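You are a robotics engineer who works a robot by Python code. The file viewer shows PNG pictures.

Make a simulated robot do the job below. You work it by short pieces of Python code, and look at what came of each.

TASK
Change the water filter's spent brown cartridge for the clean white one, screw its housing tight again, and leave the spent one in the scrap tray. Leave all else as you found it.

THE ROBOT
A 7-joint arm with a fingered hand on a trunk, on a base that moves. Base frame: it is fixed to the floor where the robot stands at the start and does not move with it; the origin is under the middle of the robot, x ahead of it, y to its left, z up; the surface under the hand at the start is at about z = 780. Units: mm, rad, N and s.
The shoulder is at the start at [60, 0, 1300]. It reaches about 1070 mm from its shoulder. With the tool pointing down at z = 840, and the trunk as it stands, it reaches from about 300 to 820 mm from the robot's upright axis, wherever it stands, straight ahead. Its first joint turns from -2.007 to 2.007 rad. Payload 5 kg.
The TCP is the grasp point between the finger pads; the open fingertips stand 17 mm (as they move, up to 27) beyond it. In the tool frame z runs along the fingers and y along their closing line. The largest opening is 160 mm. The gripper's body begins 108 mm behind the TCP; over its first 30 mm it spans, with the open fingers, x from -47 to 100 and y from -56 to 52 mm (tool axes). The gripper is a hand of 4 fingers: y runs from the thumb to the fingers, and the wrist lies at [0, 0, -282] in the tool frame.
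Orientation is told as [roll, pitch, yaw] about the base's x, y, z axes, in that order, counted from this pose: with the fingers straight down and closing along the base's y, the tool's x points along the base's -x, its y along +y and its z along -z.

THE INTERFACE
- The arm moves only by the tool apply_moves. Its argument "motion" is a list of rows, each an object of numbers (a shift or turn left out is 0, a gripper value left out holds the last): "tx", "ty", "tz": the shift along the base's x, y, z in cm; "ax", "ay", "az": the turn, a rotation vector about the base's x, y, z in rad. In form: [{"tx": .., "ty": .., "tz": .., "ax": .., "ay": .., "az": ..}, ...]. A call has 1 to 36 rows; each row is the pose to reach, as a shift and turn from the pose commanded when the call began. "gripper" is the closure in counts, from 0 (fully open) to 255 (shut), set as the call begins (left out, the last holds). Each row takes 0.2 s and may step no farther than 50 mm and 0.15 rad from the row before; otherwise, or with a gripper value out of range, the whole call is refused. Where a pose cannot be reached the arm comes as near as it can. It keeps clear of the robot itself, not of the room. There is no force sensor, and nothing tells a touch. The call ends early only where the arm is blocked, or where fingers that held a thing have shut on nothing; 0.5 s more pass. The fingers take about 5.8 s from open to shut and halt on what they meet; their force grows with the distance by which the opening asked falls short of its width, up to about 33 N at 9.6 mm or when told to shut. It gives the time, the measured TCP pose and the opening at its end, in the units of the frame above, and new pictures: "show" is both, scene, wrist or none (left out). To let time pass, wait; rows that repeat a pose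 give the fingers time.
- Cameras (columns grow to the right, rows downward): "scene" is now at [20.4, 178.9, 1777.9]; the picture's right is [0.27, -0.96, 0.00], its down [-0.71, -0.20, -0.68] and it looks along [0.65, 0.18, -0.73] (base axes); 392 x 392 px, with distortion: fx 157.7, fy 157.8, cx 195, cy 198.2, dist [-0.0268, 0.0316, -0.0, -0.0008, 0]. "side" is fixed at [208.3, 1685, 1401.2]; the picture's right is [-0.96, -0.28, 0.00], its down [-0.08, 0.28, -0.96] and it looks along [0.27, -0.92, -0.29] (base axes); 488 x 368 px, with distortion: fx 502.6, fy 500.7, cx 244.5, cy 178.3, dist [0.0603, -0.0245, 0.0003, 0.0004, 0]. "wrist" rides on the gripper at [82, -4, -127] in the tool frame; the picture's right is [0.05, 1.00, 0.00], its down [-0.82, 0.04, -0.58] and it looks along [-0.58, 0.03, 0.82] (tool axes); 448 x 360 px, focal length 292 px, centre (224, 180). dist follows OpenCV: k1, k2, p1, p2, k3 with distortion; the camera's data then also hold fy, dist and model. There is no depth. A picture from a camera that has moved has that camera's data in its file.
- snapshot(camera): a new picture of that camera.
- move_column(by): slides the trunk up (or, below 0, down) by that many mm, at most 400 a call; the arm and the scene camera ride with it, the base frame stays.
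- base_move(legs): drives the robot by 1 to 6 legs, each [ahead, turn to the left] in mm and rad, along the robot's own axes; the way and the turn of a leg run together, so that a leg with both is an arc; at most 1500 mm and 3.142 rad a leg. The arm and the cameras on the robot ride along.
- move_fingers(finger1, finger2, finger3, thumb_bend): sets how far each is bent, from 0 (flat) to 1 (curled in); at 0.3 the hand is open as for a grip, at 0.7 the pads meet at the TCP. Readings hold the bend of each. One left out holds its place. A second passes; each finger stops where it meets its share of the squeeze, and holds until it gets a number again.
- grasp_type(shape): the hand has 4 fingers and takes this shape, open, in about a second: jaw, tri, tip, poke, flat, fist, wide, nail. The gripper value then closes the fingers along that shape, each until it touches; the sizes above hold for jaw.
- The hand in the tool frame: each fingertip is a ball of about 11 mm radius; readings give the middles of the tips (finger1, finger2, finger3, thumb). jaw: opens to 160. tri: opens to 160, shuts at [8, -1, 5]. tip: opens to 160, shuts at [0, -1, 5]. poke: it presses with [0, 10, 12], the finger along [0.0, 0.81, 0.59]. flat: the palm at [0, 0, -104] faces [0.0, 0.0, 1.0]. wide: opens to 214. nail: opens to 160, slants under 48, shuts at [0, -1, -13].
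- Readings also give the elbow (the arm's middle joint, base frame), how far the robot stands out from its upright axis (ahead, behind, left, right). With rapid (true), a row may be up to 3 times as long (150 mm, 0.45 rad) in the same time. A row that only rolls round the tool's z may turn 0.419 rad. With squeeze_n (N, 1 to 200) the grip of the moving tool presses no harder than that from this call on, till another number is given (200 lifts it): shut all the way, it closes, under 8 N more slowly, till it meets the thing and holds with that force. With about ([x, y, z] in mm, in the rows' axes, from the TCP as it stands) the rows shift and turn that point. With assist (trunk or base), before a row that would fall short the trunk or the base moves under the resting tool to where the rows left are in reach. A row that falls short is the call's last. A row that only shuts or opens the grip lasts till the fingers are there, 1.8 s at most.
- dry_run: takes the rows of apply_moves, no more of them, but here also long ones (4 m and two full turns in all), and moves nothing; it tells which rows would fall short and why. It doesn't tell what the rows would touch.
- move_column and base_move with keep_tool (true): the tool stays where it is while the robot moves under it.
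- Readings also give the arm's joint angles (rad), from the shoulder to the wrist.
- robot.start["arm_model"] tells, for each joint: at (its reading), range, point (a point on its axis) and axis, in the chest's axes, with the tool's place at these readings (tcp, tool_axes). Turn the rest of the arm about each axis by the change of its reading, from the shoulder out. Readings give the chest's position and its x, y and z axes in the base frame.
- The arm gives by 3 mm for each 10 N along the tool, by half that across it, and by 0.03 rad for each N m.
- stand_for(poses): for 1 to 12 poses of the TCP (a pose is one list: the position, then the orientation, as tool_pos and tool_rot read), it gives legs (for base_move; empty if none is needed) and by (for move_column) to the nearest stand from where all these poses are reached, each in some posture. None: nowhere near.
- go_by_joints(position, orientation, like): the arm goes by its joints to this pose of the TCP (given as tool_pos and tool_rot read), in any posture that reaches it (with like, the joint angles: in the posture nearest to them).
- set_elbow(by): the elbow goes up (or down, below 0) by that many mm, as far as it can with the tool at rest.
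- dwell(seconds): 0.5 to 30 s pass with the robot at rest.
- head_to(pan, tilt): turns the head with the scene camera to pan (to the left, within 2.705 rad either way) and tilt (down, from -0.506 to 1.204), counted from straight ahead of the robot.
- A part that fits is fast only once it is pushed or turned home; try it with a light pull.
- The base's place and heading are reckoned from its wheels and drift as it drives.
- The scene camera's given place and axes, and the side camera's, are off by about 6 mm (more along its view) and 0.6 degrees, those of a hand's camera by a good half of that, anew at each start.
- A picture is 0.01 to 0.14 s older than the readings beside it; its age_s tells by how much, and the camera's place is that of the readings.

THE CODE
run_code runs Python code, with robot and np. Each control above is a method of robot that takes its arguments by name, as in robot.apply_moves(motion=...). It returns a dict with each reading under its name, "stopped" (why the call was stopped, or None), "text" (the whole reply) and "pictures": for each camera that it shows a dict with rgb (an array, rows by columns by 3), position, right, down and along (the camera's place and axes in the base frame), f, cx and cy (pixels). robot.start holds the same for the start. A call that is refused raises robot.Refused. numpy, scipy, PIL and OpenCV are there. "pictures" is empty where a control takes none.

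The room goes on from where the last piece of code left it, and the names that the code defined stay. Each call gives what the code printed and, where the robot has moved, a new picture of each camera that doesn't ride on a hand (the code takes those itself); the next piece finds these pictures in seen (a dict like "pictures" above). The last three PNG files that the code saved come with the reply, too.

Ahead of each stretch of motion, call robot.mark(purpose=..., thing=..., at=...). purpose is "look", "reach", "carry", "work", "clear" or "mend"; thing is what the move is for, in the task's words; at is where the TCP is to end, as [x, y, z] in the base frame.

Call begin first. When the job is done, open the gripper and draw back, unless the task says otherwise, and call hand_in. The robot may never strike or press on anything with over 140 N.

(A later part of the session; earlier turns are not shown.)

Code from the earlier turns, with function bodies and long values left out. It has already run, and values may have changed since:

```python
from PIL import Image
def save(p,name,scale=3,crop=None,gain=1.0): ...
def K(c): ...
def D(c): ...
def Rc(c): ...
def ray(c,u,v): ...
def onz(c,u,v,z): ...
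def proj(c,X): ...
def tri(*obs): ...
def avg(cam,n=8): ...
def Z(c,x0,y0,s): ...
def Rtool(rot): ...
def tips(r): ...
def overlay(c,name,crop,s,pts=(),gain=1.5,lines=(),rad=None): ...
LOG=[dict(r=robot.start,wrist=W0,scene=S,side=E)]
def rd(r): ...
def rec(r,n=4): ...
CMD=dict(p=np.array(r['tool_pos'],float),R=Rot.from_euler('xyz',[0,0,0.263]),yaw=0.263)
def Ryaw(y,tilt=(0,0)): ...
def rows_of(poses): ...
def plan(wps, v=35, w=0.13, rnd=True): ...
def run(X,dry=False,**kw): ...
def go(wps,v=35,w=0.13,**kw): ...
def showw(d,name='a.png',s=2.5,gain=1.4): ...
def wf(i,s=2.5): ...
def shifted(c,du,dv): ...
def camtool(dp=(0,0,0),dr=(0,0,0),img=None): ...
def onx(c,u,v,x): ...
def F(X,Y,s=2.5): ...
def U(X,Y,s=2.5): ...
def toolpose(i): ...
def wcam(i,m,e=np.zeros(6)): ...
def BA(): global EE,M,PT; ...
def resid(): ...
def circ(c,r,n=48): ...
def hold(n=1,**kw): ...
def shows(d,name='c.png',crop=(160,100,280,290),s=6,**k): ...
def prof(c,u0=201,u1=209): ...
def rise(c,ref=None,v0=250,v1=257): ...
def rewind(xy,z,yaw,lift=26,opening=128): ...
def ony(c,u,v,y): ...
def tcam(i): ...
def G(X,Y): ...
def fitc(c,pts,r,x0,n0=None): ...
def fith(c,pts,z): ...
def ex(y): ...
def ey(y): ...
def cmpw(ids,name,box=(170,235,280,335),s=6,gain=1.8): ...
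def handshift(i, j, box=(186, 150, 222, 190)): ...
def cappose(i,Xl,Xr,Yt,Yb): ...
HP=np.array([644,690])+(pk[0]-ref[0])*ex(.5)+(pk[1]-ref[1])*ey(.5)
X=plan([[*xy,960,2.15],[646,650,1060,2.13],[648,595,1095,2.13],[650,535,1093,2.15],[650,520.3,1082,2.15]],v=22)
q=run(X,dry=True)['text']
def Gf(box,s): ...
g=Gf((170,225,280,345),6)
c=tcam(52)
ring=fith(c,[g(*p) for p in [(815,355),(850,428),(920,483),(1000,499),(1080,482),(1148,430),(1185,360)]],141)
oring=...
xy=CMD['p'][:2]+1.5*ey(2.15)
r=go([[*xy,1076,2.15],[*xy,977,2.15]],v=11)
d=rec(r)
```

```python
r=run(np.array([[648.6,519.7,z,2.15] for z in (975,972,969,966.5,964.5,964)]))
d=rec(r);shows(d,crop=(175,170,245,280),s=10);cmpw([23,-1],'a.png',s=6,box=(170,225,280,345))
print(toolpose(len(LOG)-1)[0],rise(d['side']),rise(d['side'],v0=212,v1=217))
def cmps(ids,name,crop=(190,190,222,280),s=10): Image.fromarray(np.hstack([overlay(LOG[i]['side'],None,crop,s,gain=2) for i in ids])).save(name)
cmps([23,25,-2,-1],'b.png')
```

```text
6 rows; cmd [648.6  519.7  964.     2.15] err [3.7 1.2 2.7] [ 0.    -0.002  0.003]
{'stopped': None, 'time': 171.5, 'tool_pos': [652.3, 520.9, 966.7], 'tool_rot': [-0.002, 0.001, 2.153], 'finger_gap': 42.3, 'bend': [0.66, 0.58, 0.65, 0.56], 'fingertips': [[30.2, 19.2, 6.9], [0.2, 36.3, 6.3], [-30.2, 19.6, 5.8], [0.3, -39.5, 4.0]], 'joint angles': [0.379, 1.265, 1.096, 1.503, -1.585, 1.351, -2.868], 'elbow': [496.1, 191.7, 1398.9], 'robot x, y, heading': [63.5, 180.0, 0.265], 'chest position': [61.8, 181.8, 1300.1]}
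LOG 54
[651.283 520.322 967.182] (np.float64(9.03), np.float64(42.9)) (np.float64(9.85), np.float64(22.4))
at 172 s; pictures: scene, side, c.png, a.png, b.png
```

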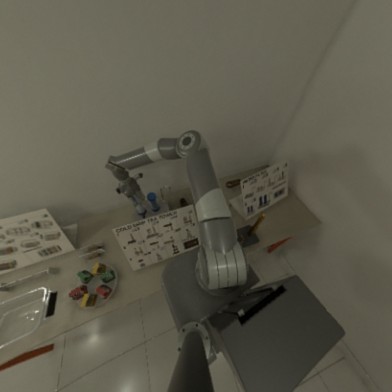

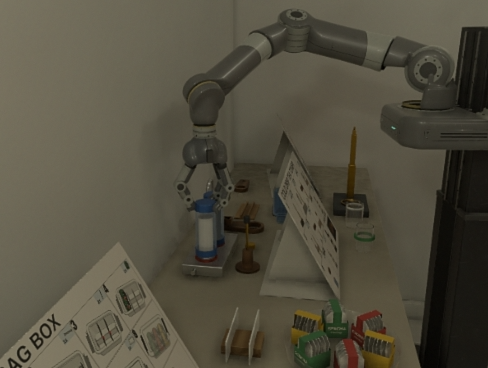

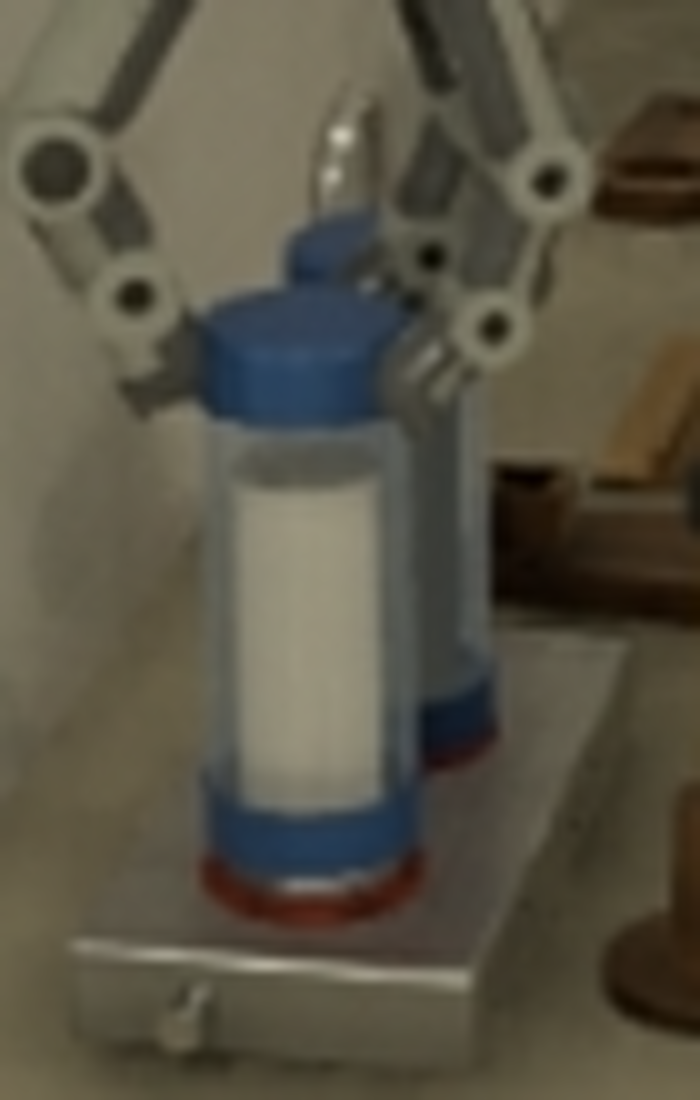

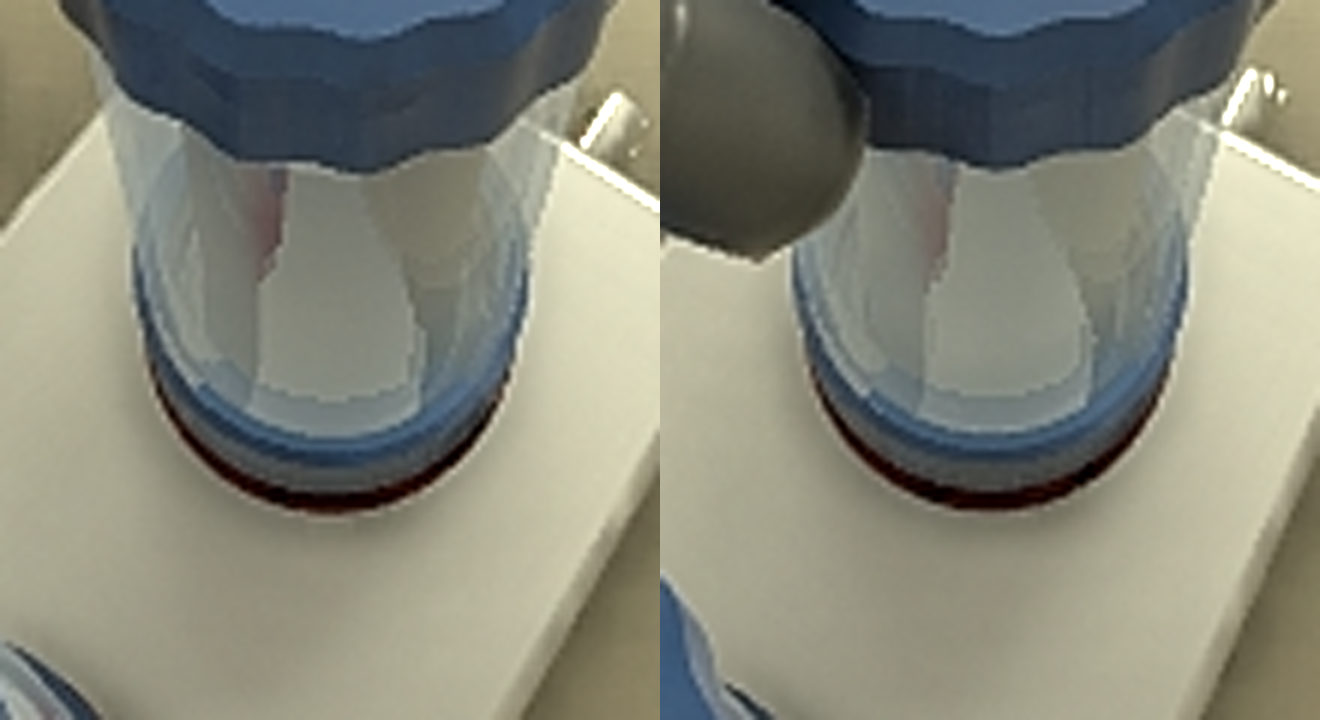

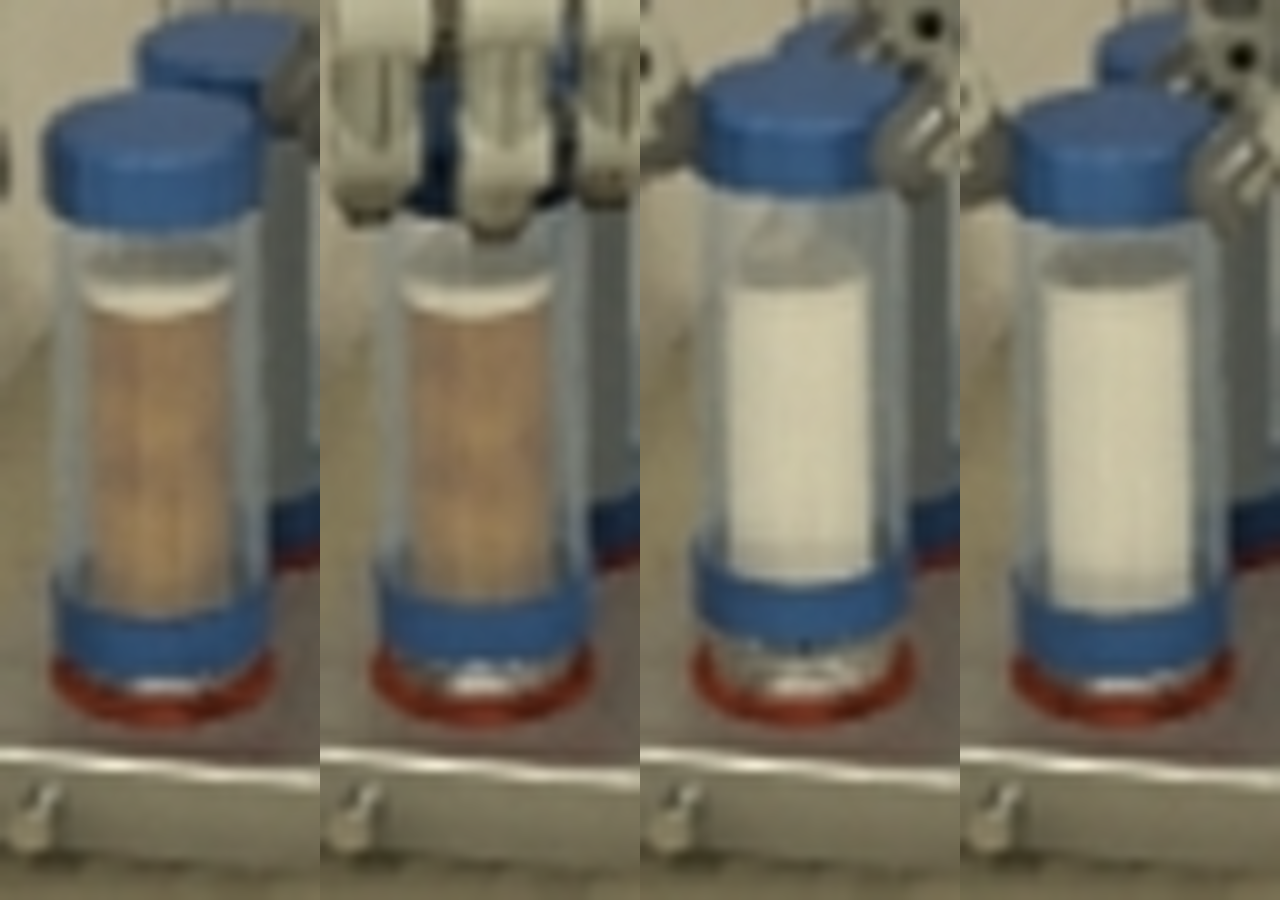

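```python
C=np.array([650.5,520.6])
def screw(z,yaw,off=0.0,w=0.148):
    p0=CMD['p'][:2].copy()
    X=plan([[*C,z,yaw]],w=w)
    for k,x in enumerate(X):
        a=min(1,(k+1)/3);x[:2]=(1-a)*p0+a*(C+off*ey(x[3]))
    return run(X)
robot.mark(purpose='work',thing="water filter's housing (screw on)",at=[650.5,520.6,964])
r=screw(962.5,-2.1,0.7);TURN=4.25
d=rec(r);showw(d,'a.png');cmps([19,24,-2,-1],'b.png')
print(toolpose(len(LOG)-1)[0],rise(d['side']),rise(d['side'],v0=212,v1=217))
```

```text
31 rows; cmd [651.104 520.247 962.5    -2.1  ] err [2.096 2.053 1.8  ] [-0.001 -0.008  0.006]
{'stopped': None, 'time': 178.0, 'tool_pos': [653.2, 522.3, 964.3], 'tool_rot': [0.007, 0.003, -2.094], 'finger_gap': 42.5, 'bend': [0.66, 0.57, 0.65, 0.56], 'fingertips': [[30.2, 19.2, 6.9], [0.2, 36.3, 6.3], [-30.2, 19.6, 5.8], [0.3, -39.5, 4.0]], 'joint angles': [0.391, 1.302, 1.138, 1.497, -1.649, 1.391, 1.375], 'elbow': [498.9, 186.0, 1385.4], 'robot x, y, heading': [63.5, 180.0, 0.265], 'chest position': [60.3, 180.5, 1298.7]}
LOG 55
[652.716 521.339 964.854] (np.float64(6.96), np.float64(44.9)) (np.float64(10.44), np.float64(30.5))
at 178 s; pictures: scene, side, a.png, b.png
```

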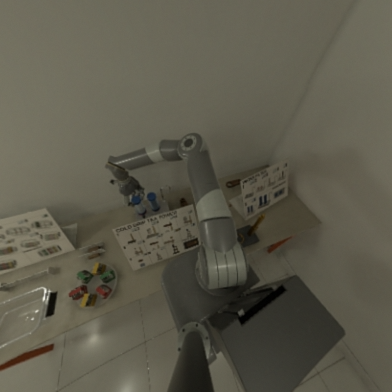

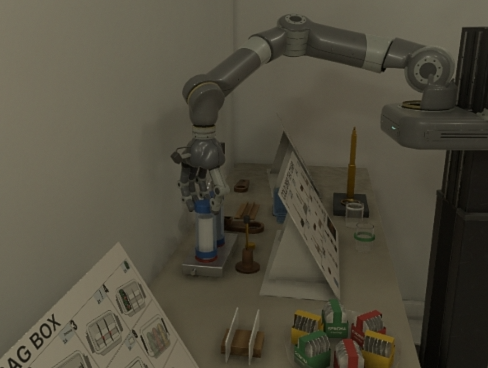

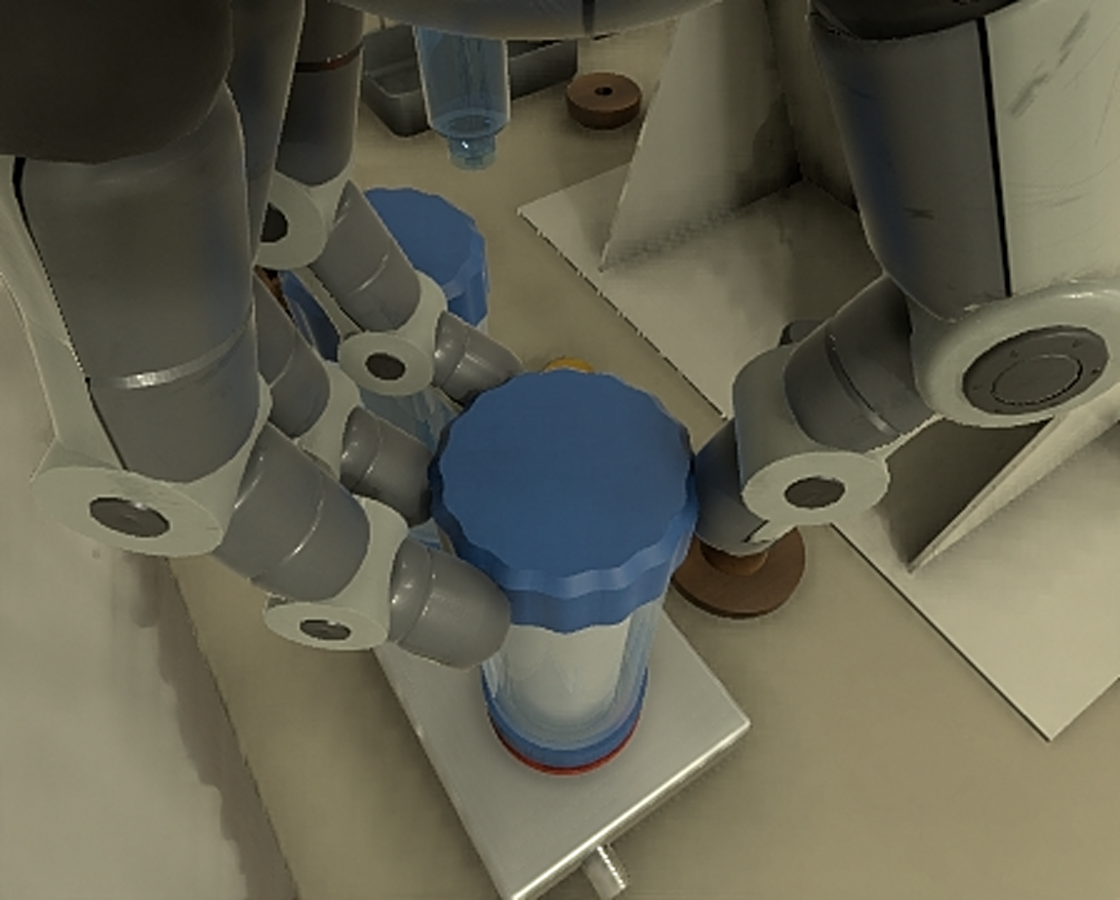

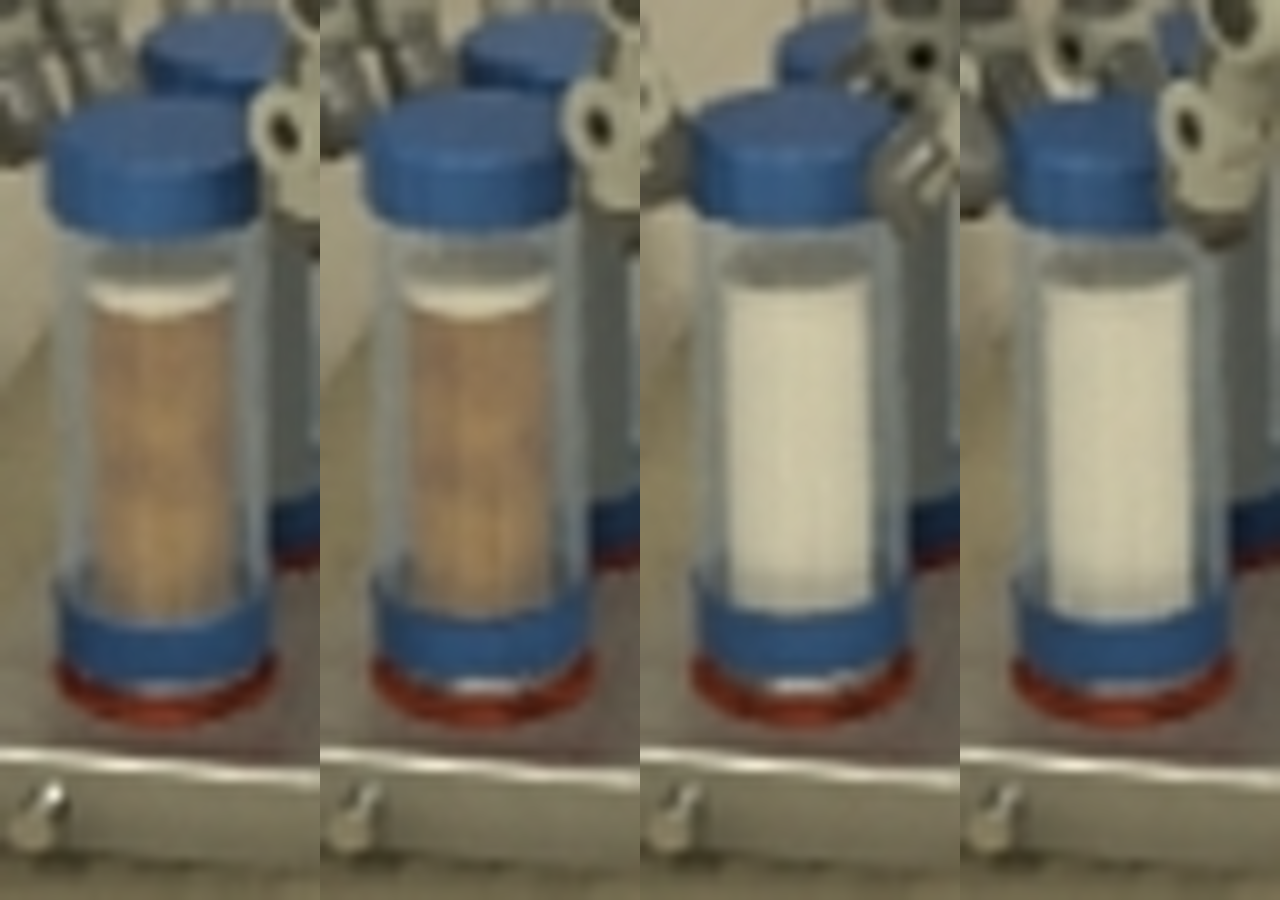

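```python
def roll_to(z,yaw,w=0.25):
    y0=CMD['yaw'];sg=np.sign(yaw-y0);z0=CMD['p'][2]
    X=[[*C,(z0+z)/2,y0+sg*0.06],[*C,z,y0+sg*0.2]]
    a,b=y0+sg*0.2,yaw-sg*0.2;n=int(np.ceil(abs(b-a)/w))
    X+=[[*C,z,y] for y in np.linspace(a,b,n+1)[1:]]+[[*C,z,yaw-sg*0.06],[*C,z,yaw]]
    return run(np.array(X))
def regrip(z,yaw):
    robot.mark(purpose='reach',thing="water filter's housing (new grip for the next stroke)",at=[float(C[0]),float(C[1]),z])
    r=hold(1,gripper=128)
    if r['finger_gap']<70: r=hold(2,gripper=128)
    assert r['finger_gap']>70
    r=rewind(list(C),z,yaw,lift=24);assert not r['stopped']
    d=rec(r);print('rise',rise(d['side']),rise(d['side'],v0=208,v1=215))
    r=hold(3,gripper=255)
    if r['finger_gap']>45: r=hold(2,gripper=255)
    assert 38<r['finger_gap']<46
    return r
r=regrip(965.3,2.2)
robot.mark(purpose='work',thing="water filter's housing (screw on)",at=[650.5,520.6,963])
r=roll_to(961.8,-2.1);TURN+=4.3
d=rec(r);showw(LOG[-2],'c.png');showw(d,'a.png');cmps([15,19,-2,-1],'b.png')
print(toolpose(len(LOG)-1)[0],rise(d['side']),rise(d['side'],v0=208,v1=215))
```

```text
1 rows; cmd [651.104 520.247 962.5    -2.1  ] err [0.496 0.753 0.3  ] [ 0.     0.002 -0.   ]
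{'stopped': None, 'time': 179.4, 'tool_pos': [651.6, 521.0, 962.8], 'tool_rot': [-0.002, -0.001, -2.1], 'finger_gap': 80.8, 'bend': [0.5, 0.5, 0.5, 0.5], 'fingertips': [[30.1, 50.9, 6.4], [0.3, 51.0, 5.0], [-30.0, 51.1, 6.3], [0.4, -52.2, 3.7]], 'joint angles': [0.393, 1.307, 1.138, 1.496, -1.644, 1.391, 1.379], 'elbow': [499.6, 183.4, 1383.4], 'robot x, y, heading': [63.4, 180.0, 0.265], 'chest position': [60.5, 180.6, 1298.6]}
16 rows; cmd [650.5 520.6 965.3   2.2] err [ 1.5 -0.1 -0.5] [-0.001  0.004  0.003]
{'stopped': None, 'time': 183.0, 'tool_pos': [652.0, 520.5, 964.8], 'tool_rot': [0.004, -0.002, 2.203], 'finger_gap': 80.2, 'bend': [0.5, 0.5, 0.5, 0.5], 'fingertips': [[29.7, 50.5, 5.6], [0.3, 51.0, 5.0], [-30.0, 51.1, 6.3], [0.4, -52.2, 3.7]], 'joint angles': [0.384, 1.281, 1.11, 1.497, -1.599, 1.365, -2.925], 'elbow': [495.6, 188.6, 1395.1], 'robot x, y, heading': [63.5, 180.0, 0.265], 'chest position': [60.7, 180.6, 1298.7]}
LOG 56
rise (np.float64(6.9), np.float64(39.9)) (np.float64(7.97), np.float64(5.0))
3 rows; cmd [650.5 520.6 965.3   2.2] err [ 0.1 -0.5 -2.5] [0.001 0.004 0.003]
{'stopped': None, 'time': 186.1, 'tool_pos': [650.6, 520.1, 962.8], 'tool_rot': [0.003, -0.003, 2.203], 'finger_gap': 43.1, 'bend': [0.66, 0.57, 0.65, 0.56], 'fingertips': [[29.9, 20.2, 4.8], [-0.6, 36.4, 5.3], [-29.7, 19.7, 6.4], [-0.1, -38.8, 3.0]], 'joint angles': [0.384, 1.281, 1.11, 1.496, -1.599, 1.365, -2.925], 'elbow': [495.6, 188.6, 1395.1], 'robot x, y, heading': [63.5, 180.0, 0.265], 'chest position': [60.8, 180.7, 1298.7]}
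20 rows; cmd [650.5 520.6 961.8  -2.1] err [1.2 1.6 0.1] [-0.007 -0.008  0.   ]
{'stopped': None, 'time': 190.4, 'tool_pos': [651.7, 522.2, 961.9], 'tool_rot': [0.01, -0.002, -2.1], 'finger_gap': 42.5, 'bend': [0.66, 0.57, 0.65, 0.56], 'fingertips': [[29.9, 20.2, 4.8], [-0.6, 36.4, 5.3], [-29.7, 19.7, 6.4], [-0.1, -38.8, 3.0]], 'joint angles': [0.4, 1.332, 1.169, 1.496, -1.7, 1.428, 1.382], 'elbow': [500.4, 183.7, 1372.2], 'robot x, y, heading': [63.5, 180.0, 0.265], 'chest position': [60.7, 180.7, 1298.7]}
LOG 57
[652.106 521.325 962.567] (np.float64(4.43), np.float64(60.6)) (np.float64(5.25), np.float64(2.8))
at 190 s; pictures: scene, side, c.png, a.png, b.png
```

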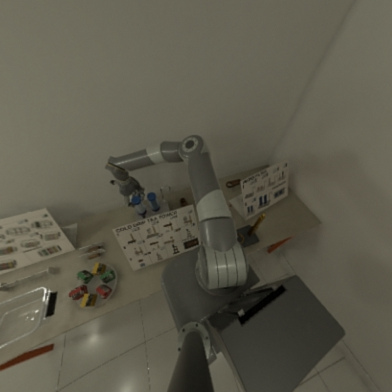

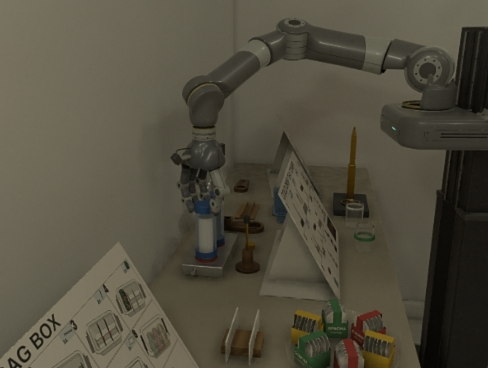

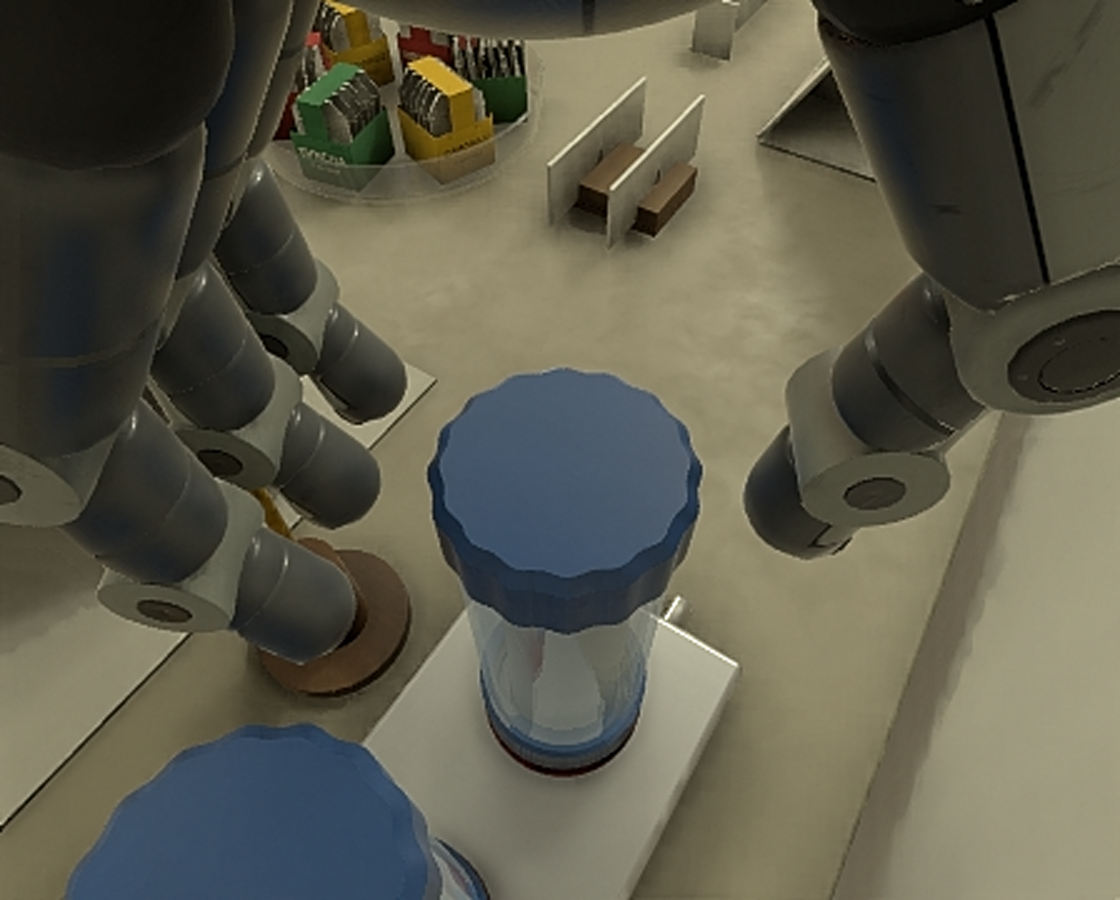

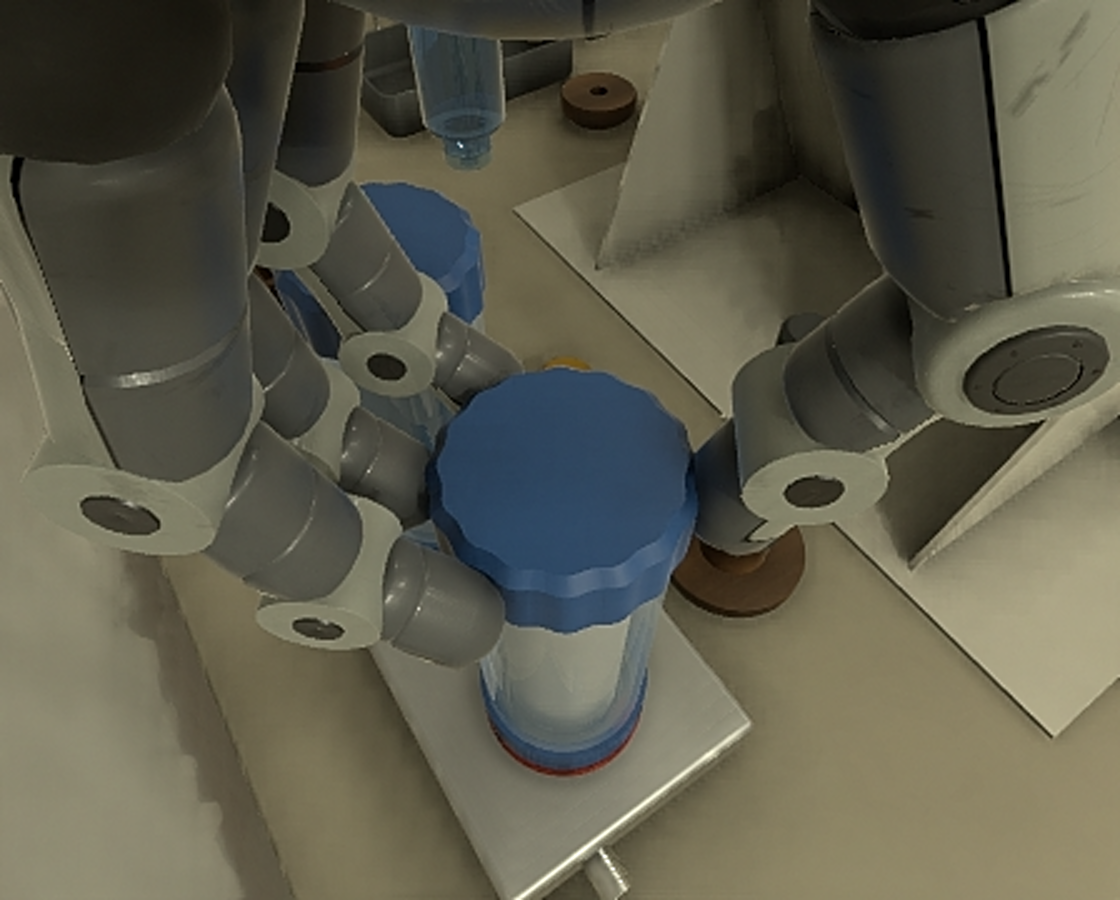

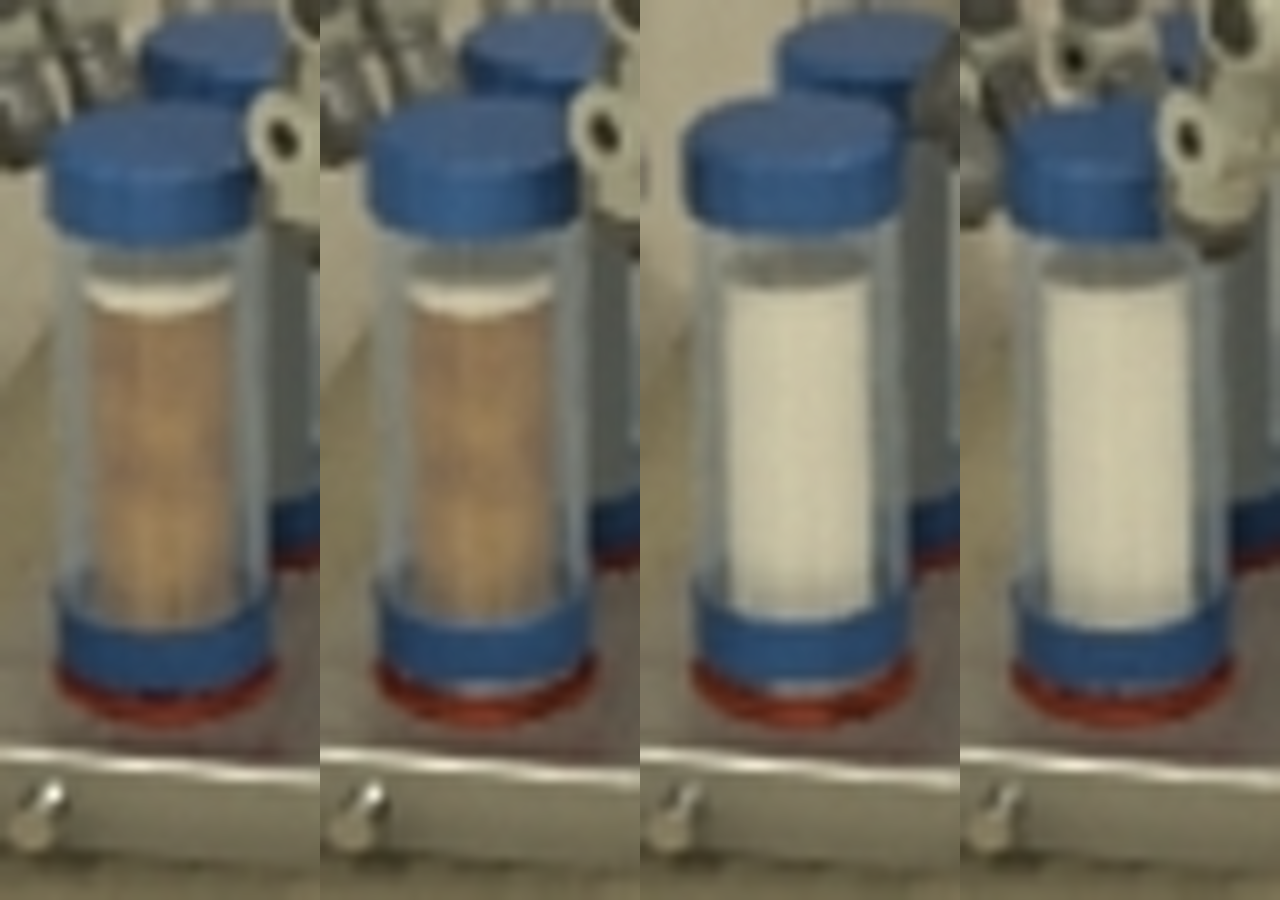

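```python
r=regrip(963.4,2.2)
robot.mark(purpose='work',thing="water filter's housing (screw on)",at=[650.5,520.6,961])
r=roll_to(959.6,-1.98);TURN+=4.18
d=rec(r);q=rise(d['side'],v0=208,v1=215);print(toolpose(len(LOG)-1)[0],rise(d['side']),q,'base',handshift(54,len(LOG)-1,(178,262,228,280)))
if 2.0<q[0]<4.5 and not r['stopped']:
    r=regrip(961.6,2.2)
    robot.mark(purpose='work',thing="water filter's housing (screw on)",at=[650.5,520.6,959])
    r=roll_to(957.6,-1.95);TURN+=4.15
    d=rec(r);print(toolpose(len(LOG)-1)[0],rise(d['side']),rise(d['side'],v0=208,v1=215),'base',handshift(54,len(LOG)-1,(178,262,228,280)))
showw(LOG[-2],'c.png');showw(d,'a.png');cmps([5,11,-2,-1],'b.png');print(TURN)
```

```text
1 rows; cmd [650.5 520.6 961.8  -2.1] err [ 1.2 -0.8 -0.1] [-0.005 -0.001  0.003]
{'stopped': None, 'time': 191.8, 'tool_pos': [651.7, 519.8, 961.7], 'tool_rot': [0.003, -0.004, -2.097], 'finger_gap': 80.5, 'bend': [0.5, 0.5, 0.5, 0.5], 'fingertips': [[29.6, 52.0, 5.1], [-0.7, 51.4, 6.1], [-29.6, 51.0, 6.2], [-0.2, -52.8, 3.4]], 'joint angles': [0.403, 1.333, 1.169, 1.499, -1.698, 1.428, 1.377], 'elbow': [499.6, 182.0, 1371.1], 'robot x, y, heading': [63.4, 180.0, 0.265], 'chest position': [60.5, 180.5, 1298.7]}
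16 rows; cmd [650.5 520.6 963.4   2.2] err [ 0.1  0.2 -0.8] [-0.004  0.003 -0.001]
{'stopped': None, 'time': 195.3, 'tool_pos': [650.6, 520.8, 962.6], 'tool_rot': [0.005, 0.001, 2.199], 'finger_gap': 80.1, 'bend': [0.5, 0.5, 0.5, 0.5], 'fingertips': [[29.5, 51.0, 6.6], [-0.7, 51.4, 6.1], [-29.6, 51.0, 6.2], [-0.2, -52.8, 3.4]], 'joint angles': [0.384, 1.293, 1.117, 1.496, -1.618, 1.372, -2.918], 'elbow': [498.8, 188.4, 1391.2], 'robot x, y, heading': [63.4, 180.0, 0.265], 'chest position': [62.4, 181.1, 1300.4]}
LOG 58
rise (np.float64(4.43), np.float64(61.7)) (np.float64(5.02), np.float64(1.6))
3 rows; cmd [650.5 520.6 963.4   2.2] err [ 0.2  0.3 -0.9] [-0.005  0.005 -0.003]
{'stopped': None, 'time': 198.5, 'tool_pos': [650.7, 520.9, 962.5], 'tool_rot': [0.007, 0.001, 2.197], 'finger_gap': 41.9, 'bend': [0.65, 0.57, 0.66, 0.56], 'fingertips': [[29.5, 20.1, 6.1], [0.2, 36.0, 6.2], [-30.2, 18.6, 6.2], [0.1, -39.1, 4.1]], 'joint angles': [0.382, 1.293, 1.117, 1.494, -1.618, 1.374, -2.918], 'elbow': [498.8, 188.4, 1391.2], 'robot x, y, heading': [63.5, 180.0, 0.265], 'chest position': [62.5, 181.2, 1300.3]}
20 rows; cmd [650.5  520.6  959.6   -1.98] err [2.5 0.2 1. ] [-0.    -0.005  0.004]
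{'stopped': None, 'time': 202.8, 'tool_pos': [653.0, 520.8, 960.6], 'tool_rot': [0.005, 0.002, -1.976], 'finger_gap': 41.8, 'bend': [0.65, 0.57, 0.66, 0.56], 'fingertips': [[29.5, 20.1, 6.1], [0.2, 36.0, 6.2], [-30.2, 18.6, 6.2], [0.1, -39.1, 4.1]], 'joint angles': [0.419, 1.372, 1.21, 1.499, -1.759, 1.461, 1.253], 'elbow': [501.5, 176.3, 1363.1], 'robot x, y, heading': [63.5, 180.0, 0.265], 'chest position': [61.9, 181.8, 1300.6]}
LOG 59
[652.848 520.651 960.647] (np.float64(2.83), np.float64(58.0)) (np.float64(2.48), np.float64(2.1)) base [-0.05 -0.11]
1 rows; cmd [650.5  520.6  959.6   -1.98] err [ 0.5 -1.   0.6] [-0.001  0.002  0.004]
{'stopped': None, 'time': 204.3, 'tool_pos': [651.0, 519.6, 960.2], 'tool_rot': [-0.001, -0.002, -1.976], 'finger_gap': 80.5, 'bend': [0.5, 0.5, 0.5, 0.5], 'fingertips': [[30.4, 51.3, 6.4], [-0.6, 50.3, 7.0], [-30.4, 51.2, 6.3], [-0.1, -53.0, 3.8]], 'joint angles': [0.421, 1.374, 1.21, 1.499, -1.758, 1.461, 1.251], 'elbow': [502.1, 176.4, 1363.1], 'robot x, y, heading': [63.4, 180.0, 0.265], 'chest position': [61.8, 181.7, 1300.6]}
16 rows; cmd [650.5 520.6 961.6   2.2] err [1.  0.2 0.4] [-0.003  0.003 -0.002]
{'stopped': None, 'time': 207.9, 'tool_pos': [651.5, 520.8, 962.0], 'tool_rot': [0.004, 0.001, 2.198], 'finger_gap': 80.4, 'bend': [0.5, 0.5, 0.5, 0.5], 'fingertips': [[30.4, 51.3, 6.4], [-0.6, 50.3, 7.0], [-30.4, 51.2, 6.3], [-0.1, -53.0, 3.8]], 'joint angles': [0.382, 1.297, 1.117, 1.492, -1.621, 1.377, -2.92], 'elbow': [499.6, 189.2, 1389.8], 'robot x, y, heading': [63.4, 180.0, 0.265], 'chest position': [61.8, 181.5, 1300.5]}
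LOG 60
rise (np.float64(2.6), np.float64(51.3)) (np.float64(2.48), np.float64(1.1))
3 rows; cmd [650.5 520.6 961.6   2.2] err [0.7 0.4 0.1] [-0.006  0.006 -0.001]
{'stopped': None, 'time': 210.8, 'tool_pos': [651.2, 521.0, 961.7], 'tool_rot': [0.008, 0.001, 2.199], 'finger_gap': 42.2, 'bend': [0.65, 0.57, 0.65, 0.57], 'fingertips': [[29.3, 21.1, 5.8], [0.3, 35.5, 6.2], [-29.8, 20.1, 5.9], [-0.4, -39.7, 3.8]], 'joint angles': [0.382, 1.297, 1.117, 1.491, -1.621, 1.379, -2.92], 'elbow': [496.5, 189.2, 1388.5], 'robot x, y, heading': [63.5, 180.0, 0.265], 'chest position': [61.8, 181.6, 1300.5]}
19 rows; cmd [650.5  520.6  957.6   -1.95] err [1.9 1.3 0.4] [ 0.    -0.008  0.003]
{'stopped': None, 'time': 214.9, 'tool_pos': [652.4, 521.9, 958.0], 'tool_rot': [0.007, 0.003, -1.947], 'finger_gap': 41.9, 'bend': [0.65, 0.57, 0.65, 0.57], 'fingertips': [[29.3, 21.1, 5.8], [0.3, 35.5, 6.2], [-29.8, 20.1, 5.9], [0.4, -38.7, 3.3]], 'joint angles': [0.429, 1.398, 1.239, 1.501, -1.803, 1.491, 1.222], 'elbow': [506.3, 175.1, 1353.7], 'robot x, y, heading': [63.5, 180.0, 0.265], 'chest position': [61.8, 181.6, 1301.0]}
LOG 61
[651.977 521.597 958.943] (np.float64(0.94), np.float64(60.6)) (np.float64(0.0), np.float64(0.3)) base [-0.04 -0.1 ]
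16.880000000000003
at 215 s; pictures: scene, side, c.png, a.png, b.png
```

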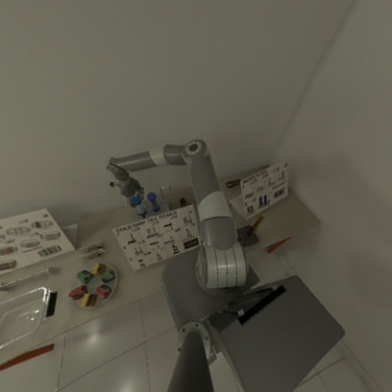

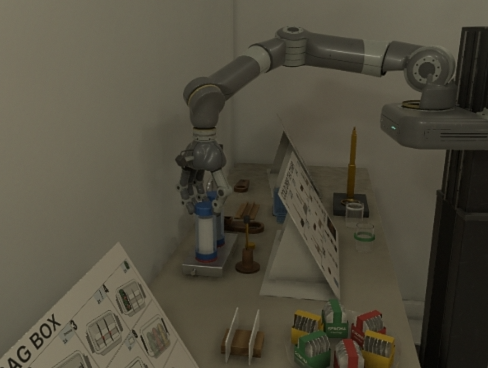

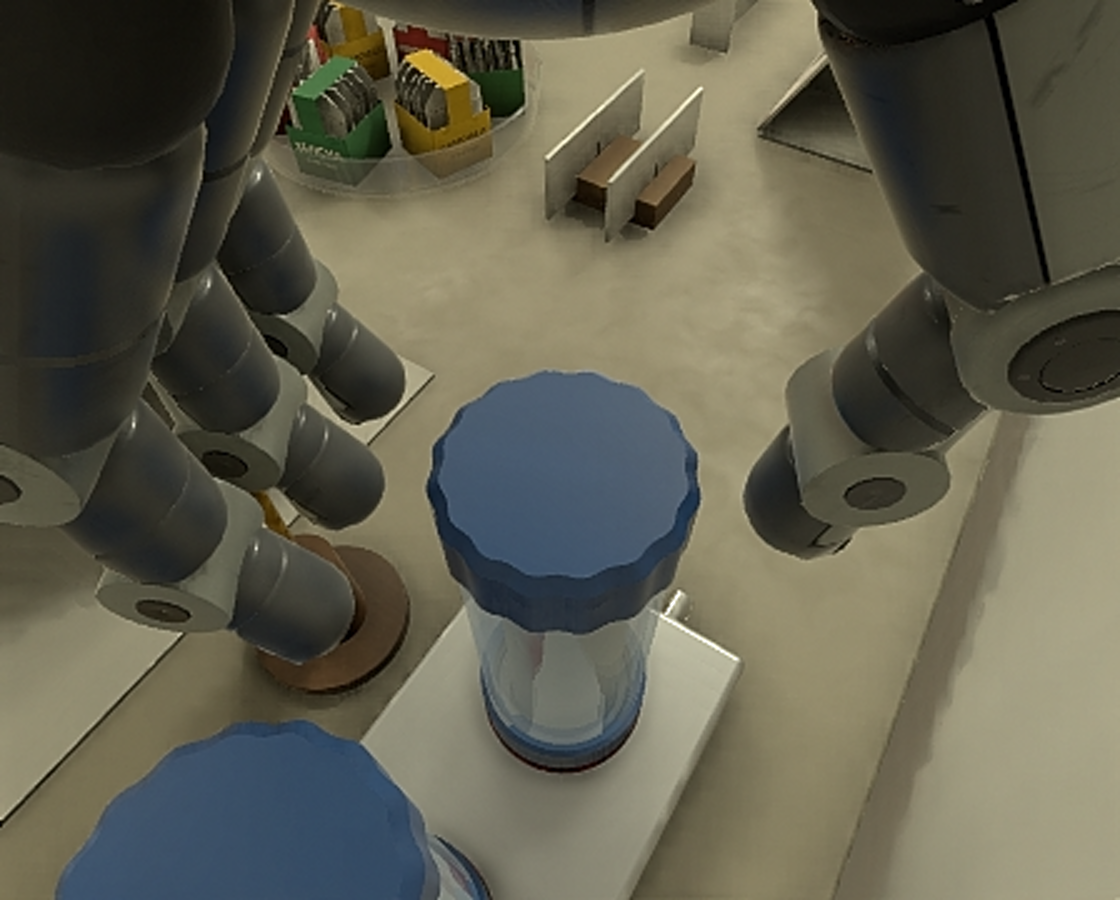

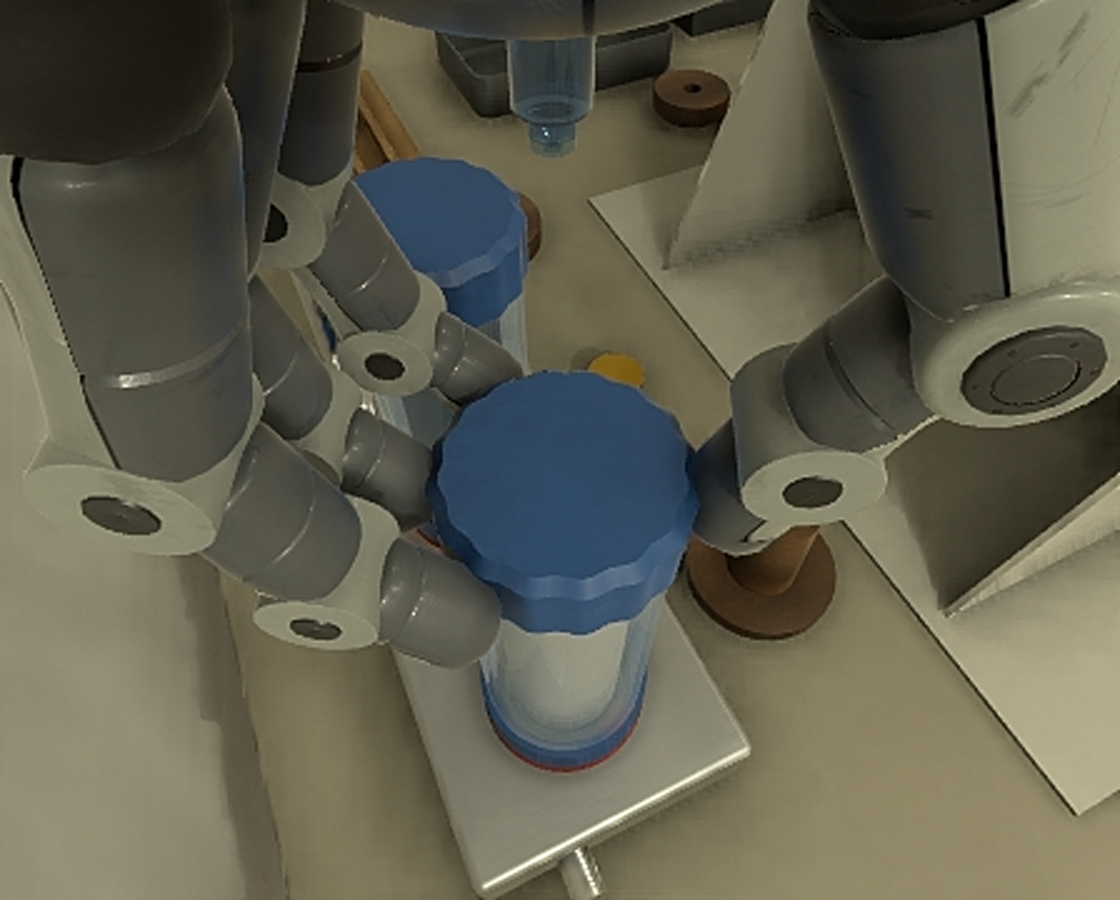

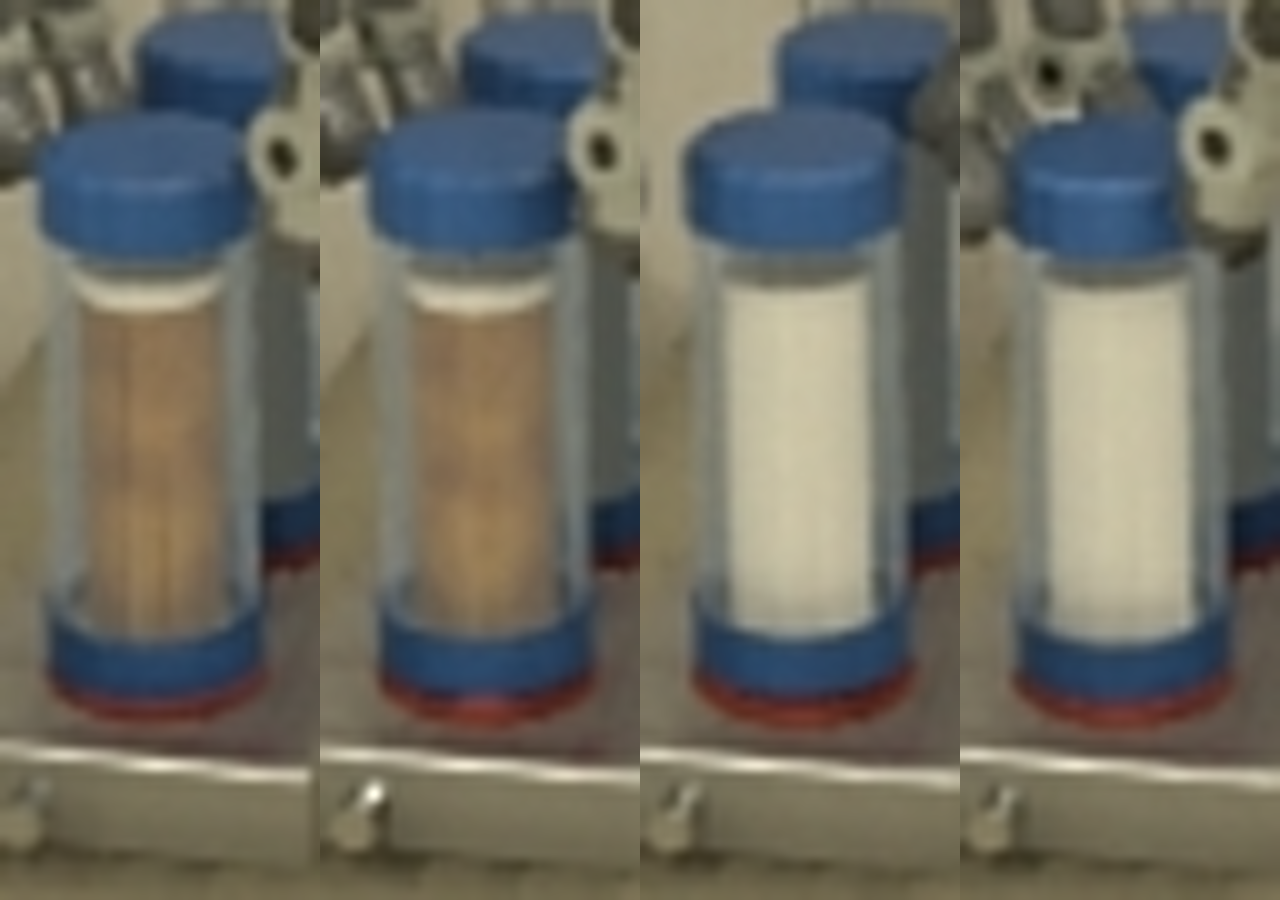

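```python
def blue(i):
    a=LOG[i]['side']['rgb'];return a[...,2]-a[...,0]
def capv(i):
    b=blue(i)[196:219,197:202].mean(1);b=b-np.r_[b[:2]].mean();b=np.clip(b/np.median(b[8:14]),0,1)
    top=196+8-b[:8].sum();return top
def ringv(i):
    b=blue(i)[246:263,203:210].mean(1);b=np.clip(b,0,None);return (b*np.arange(246,263)).sum()/b.sum()
def capc(i):
    b=blue(i)[196:219,196:203].mean(1);b=np.clip(b,0,None);return (b*np.arange(196,219)).sum()/b.sum()
for i,a in ((4,0),(10,4.15),(11,4.15),(15,8.3),(19,12.56),(23,16.8),(24,16.8),(56,-4.25),(58,-8.55),(60,-12.73),(61,-16.88)):
    print(i,a,np.round([capv(i),capc(i),ringv(i)],2),handshift(4,i,(178,263,228,280)))
r=regrip(959.6,1.3)
i=len(LOG)-1;print(i,np.round([capv(i),capc(i),ringv(i)],2))
d=rec(r);showw(d,'a.png');I0=len(LOG)-1
```

```text
4 0 [202.35 208.89 256.35] [ 0. -0.]
10 4.15 [202.23 208.67 256.06] [ 2.97 -0.72]
11 4.15 [202.15 208.14 256.06] [ 2.98 -0.74]
15 8.3 [201.55 207.49 255.68] [ 2.32 -0.85]
19 12.56 [200.87 206.89 254.89] [ 2.67 -1.13]
23 16.8 [200.74 206.62 254.41] [ 2.02 -1.21]
24 16.8 [200.45 206.12 254.43] [ 1.98 -1.21]
56 -4.25 [200.97 206.96 254.68] [ 1.97 -1.17]
58 -8.55 [201.54 207.74 255.41] [ 1.98 -1.16]
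60 -12.73 [202.14 208.56 255.97] [ 1.95 -1.18]
61 -16.88 [202.65 208.85 256.58] [ 1.97 -1.16]
1 rows; cmd [650.5  520.6  957.6   -1.95] err [ 0.4  0.6 -1.6] [0.003 0.003 0.003]
{'stopped': None, 'time': 216.4, 'tool_pos': [650.9, 521.2, 956.0], 'tool_rot': [-0.004, 0.002, -1.947], 'finger_gap': 80.3, 'bend': [0.5, 0.5, 0.5, 0.5], 'fingertips': [[29.6, 50.6, 6.1], [-0.2, 51.3, 6.6], [-30.1, 50.8, 7.0], [0.2, -53.2, 3.1]], 'joint angles': [0.431, 1.401, 1.241, 1.497, -1.798, 1.491, 1.216], 'elbow': [505.7, 171.5, 1349.9], 'robot x, y, heading': [63.4, 180.0, 0.265], 'chest position': [61.7, 181.5, 1301.0]}
13 rows; cmd [650.5 520.6 959.6   1.3] err [ 0.   1.4 -1.8] [-0.002 -0.     0.005]
{'stopped': None, 'time': 219.5, 'tool_pos': [650.5, 522.0, 957.8], 'tool_rot': [-0.001, 0.002, 1.305], 'finger_gap': 79.9, 'bend': [0.5, 0.5, 0.5, 0.5], 'fingertips': [[29.6, 50.6, 6.1], [-0.2, 51.3, 6.6], [-30.6, 49.7, 6.6], [0.2, -53.2, 3.1]], 'joint angles': [0.391, 1.319, 1.14, 1.494, -1.66, 1.393, -2.023], 'elbow': [499.4, 188.3, 1379.8], 'robot x, y, heading': [63.5, 180.0, 0.265], 'chest position': [61.7, 181.5, 1300.9]}
LOG 62
rise (np.float64(0.77), np.float64(51.7)) (np.float64(-0.06), np.float64(3.0))
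3 rows; cmd [650.5 520.6 959.6   1.3] err [ 0.1  1.4 -2.2] [-0.002  0.001  0.005]
{'stopped': None, 'time': 222.4, 'tool_pos': [650.6, 522.0, 957.4], 'tool_rot': [0.001, 0.002, 1.305], 'finger_gap': 41.5, 'bend': [0.65, 0.57, 0.65, 0.57], 'fingertips': [[29.7, 20.2, 6.3], [-0.1, 36.2, 5.5], [-29.6, 19.4, 7.3], [0.2, -38.9, 4.3]], 'joint angles': [0.393, 1.319, 1.14, 1.494, -1.66, 1.393, -2.021], 'elbow': [499.4, 188.3, 1379.8], 'robot x, y, heading': [63.5, 180.0, 0.265], 'chest position': [61.8, 181.5, 1300.9]}
62 [202.57 209.2  256.56]
LOG 63
at 222 s; pictures: scene, side, a.png
```

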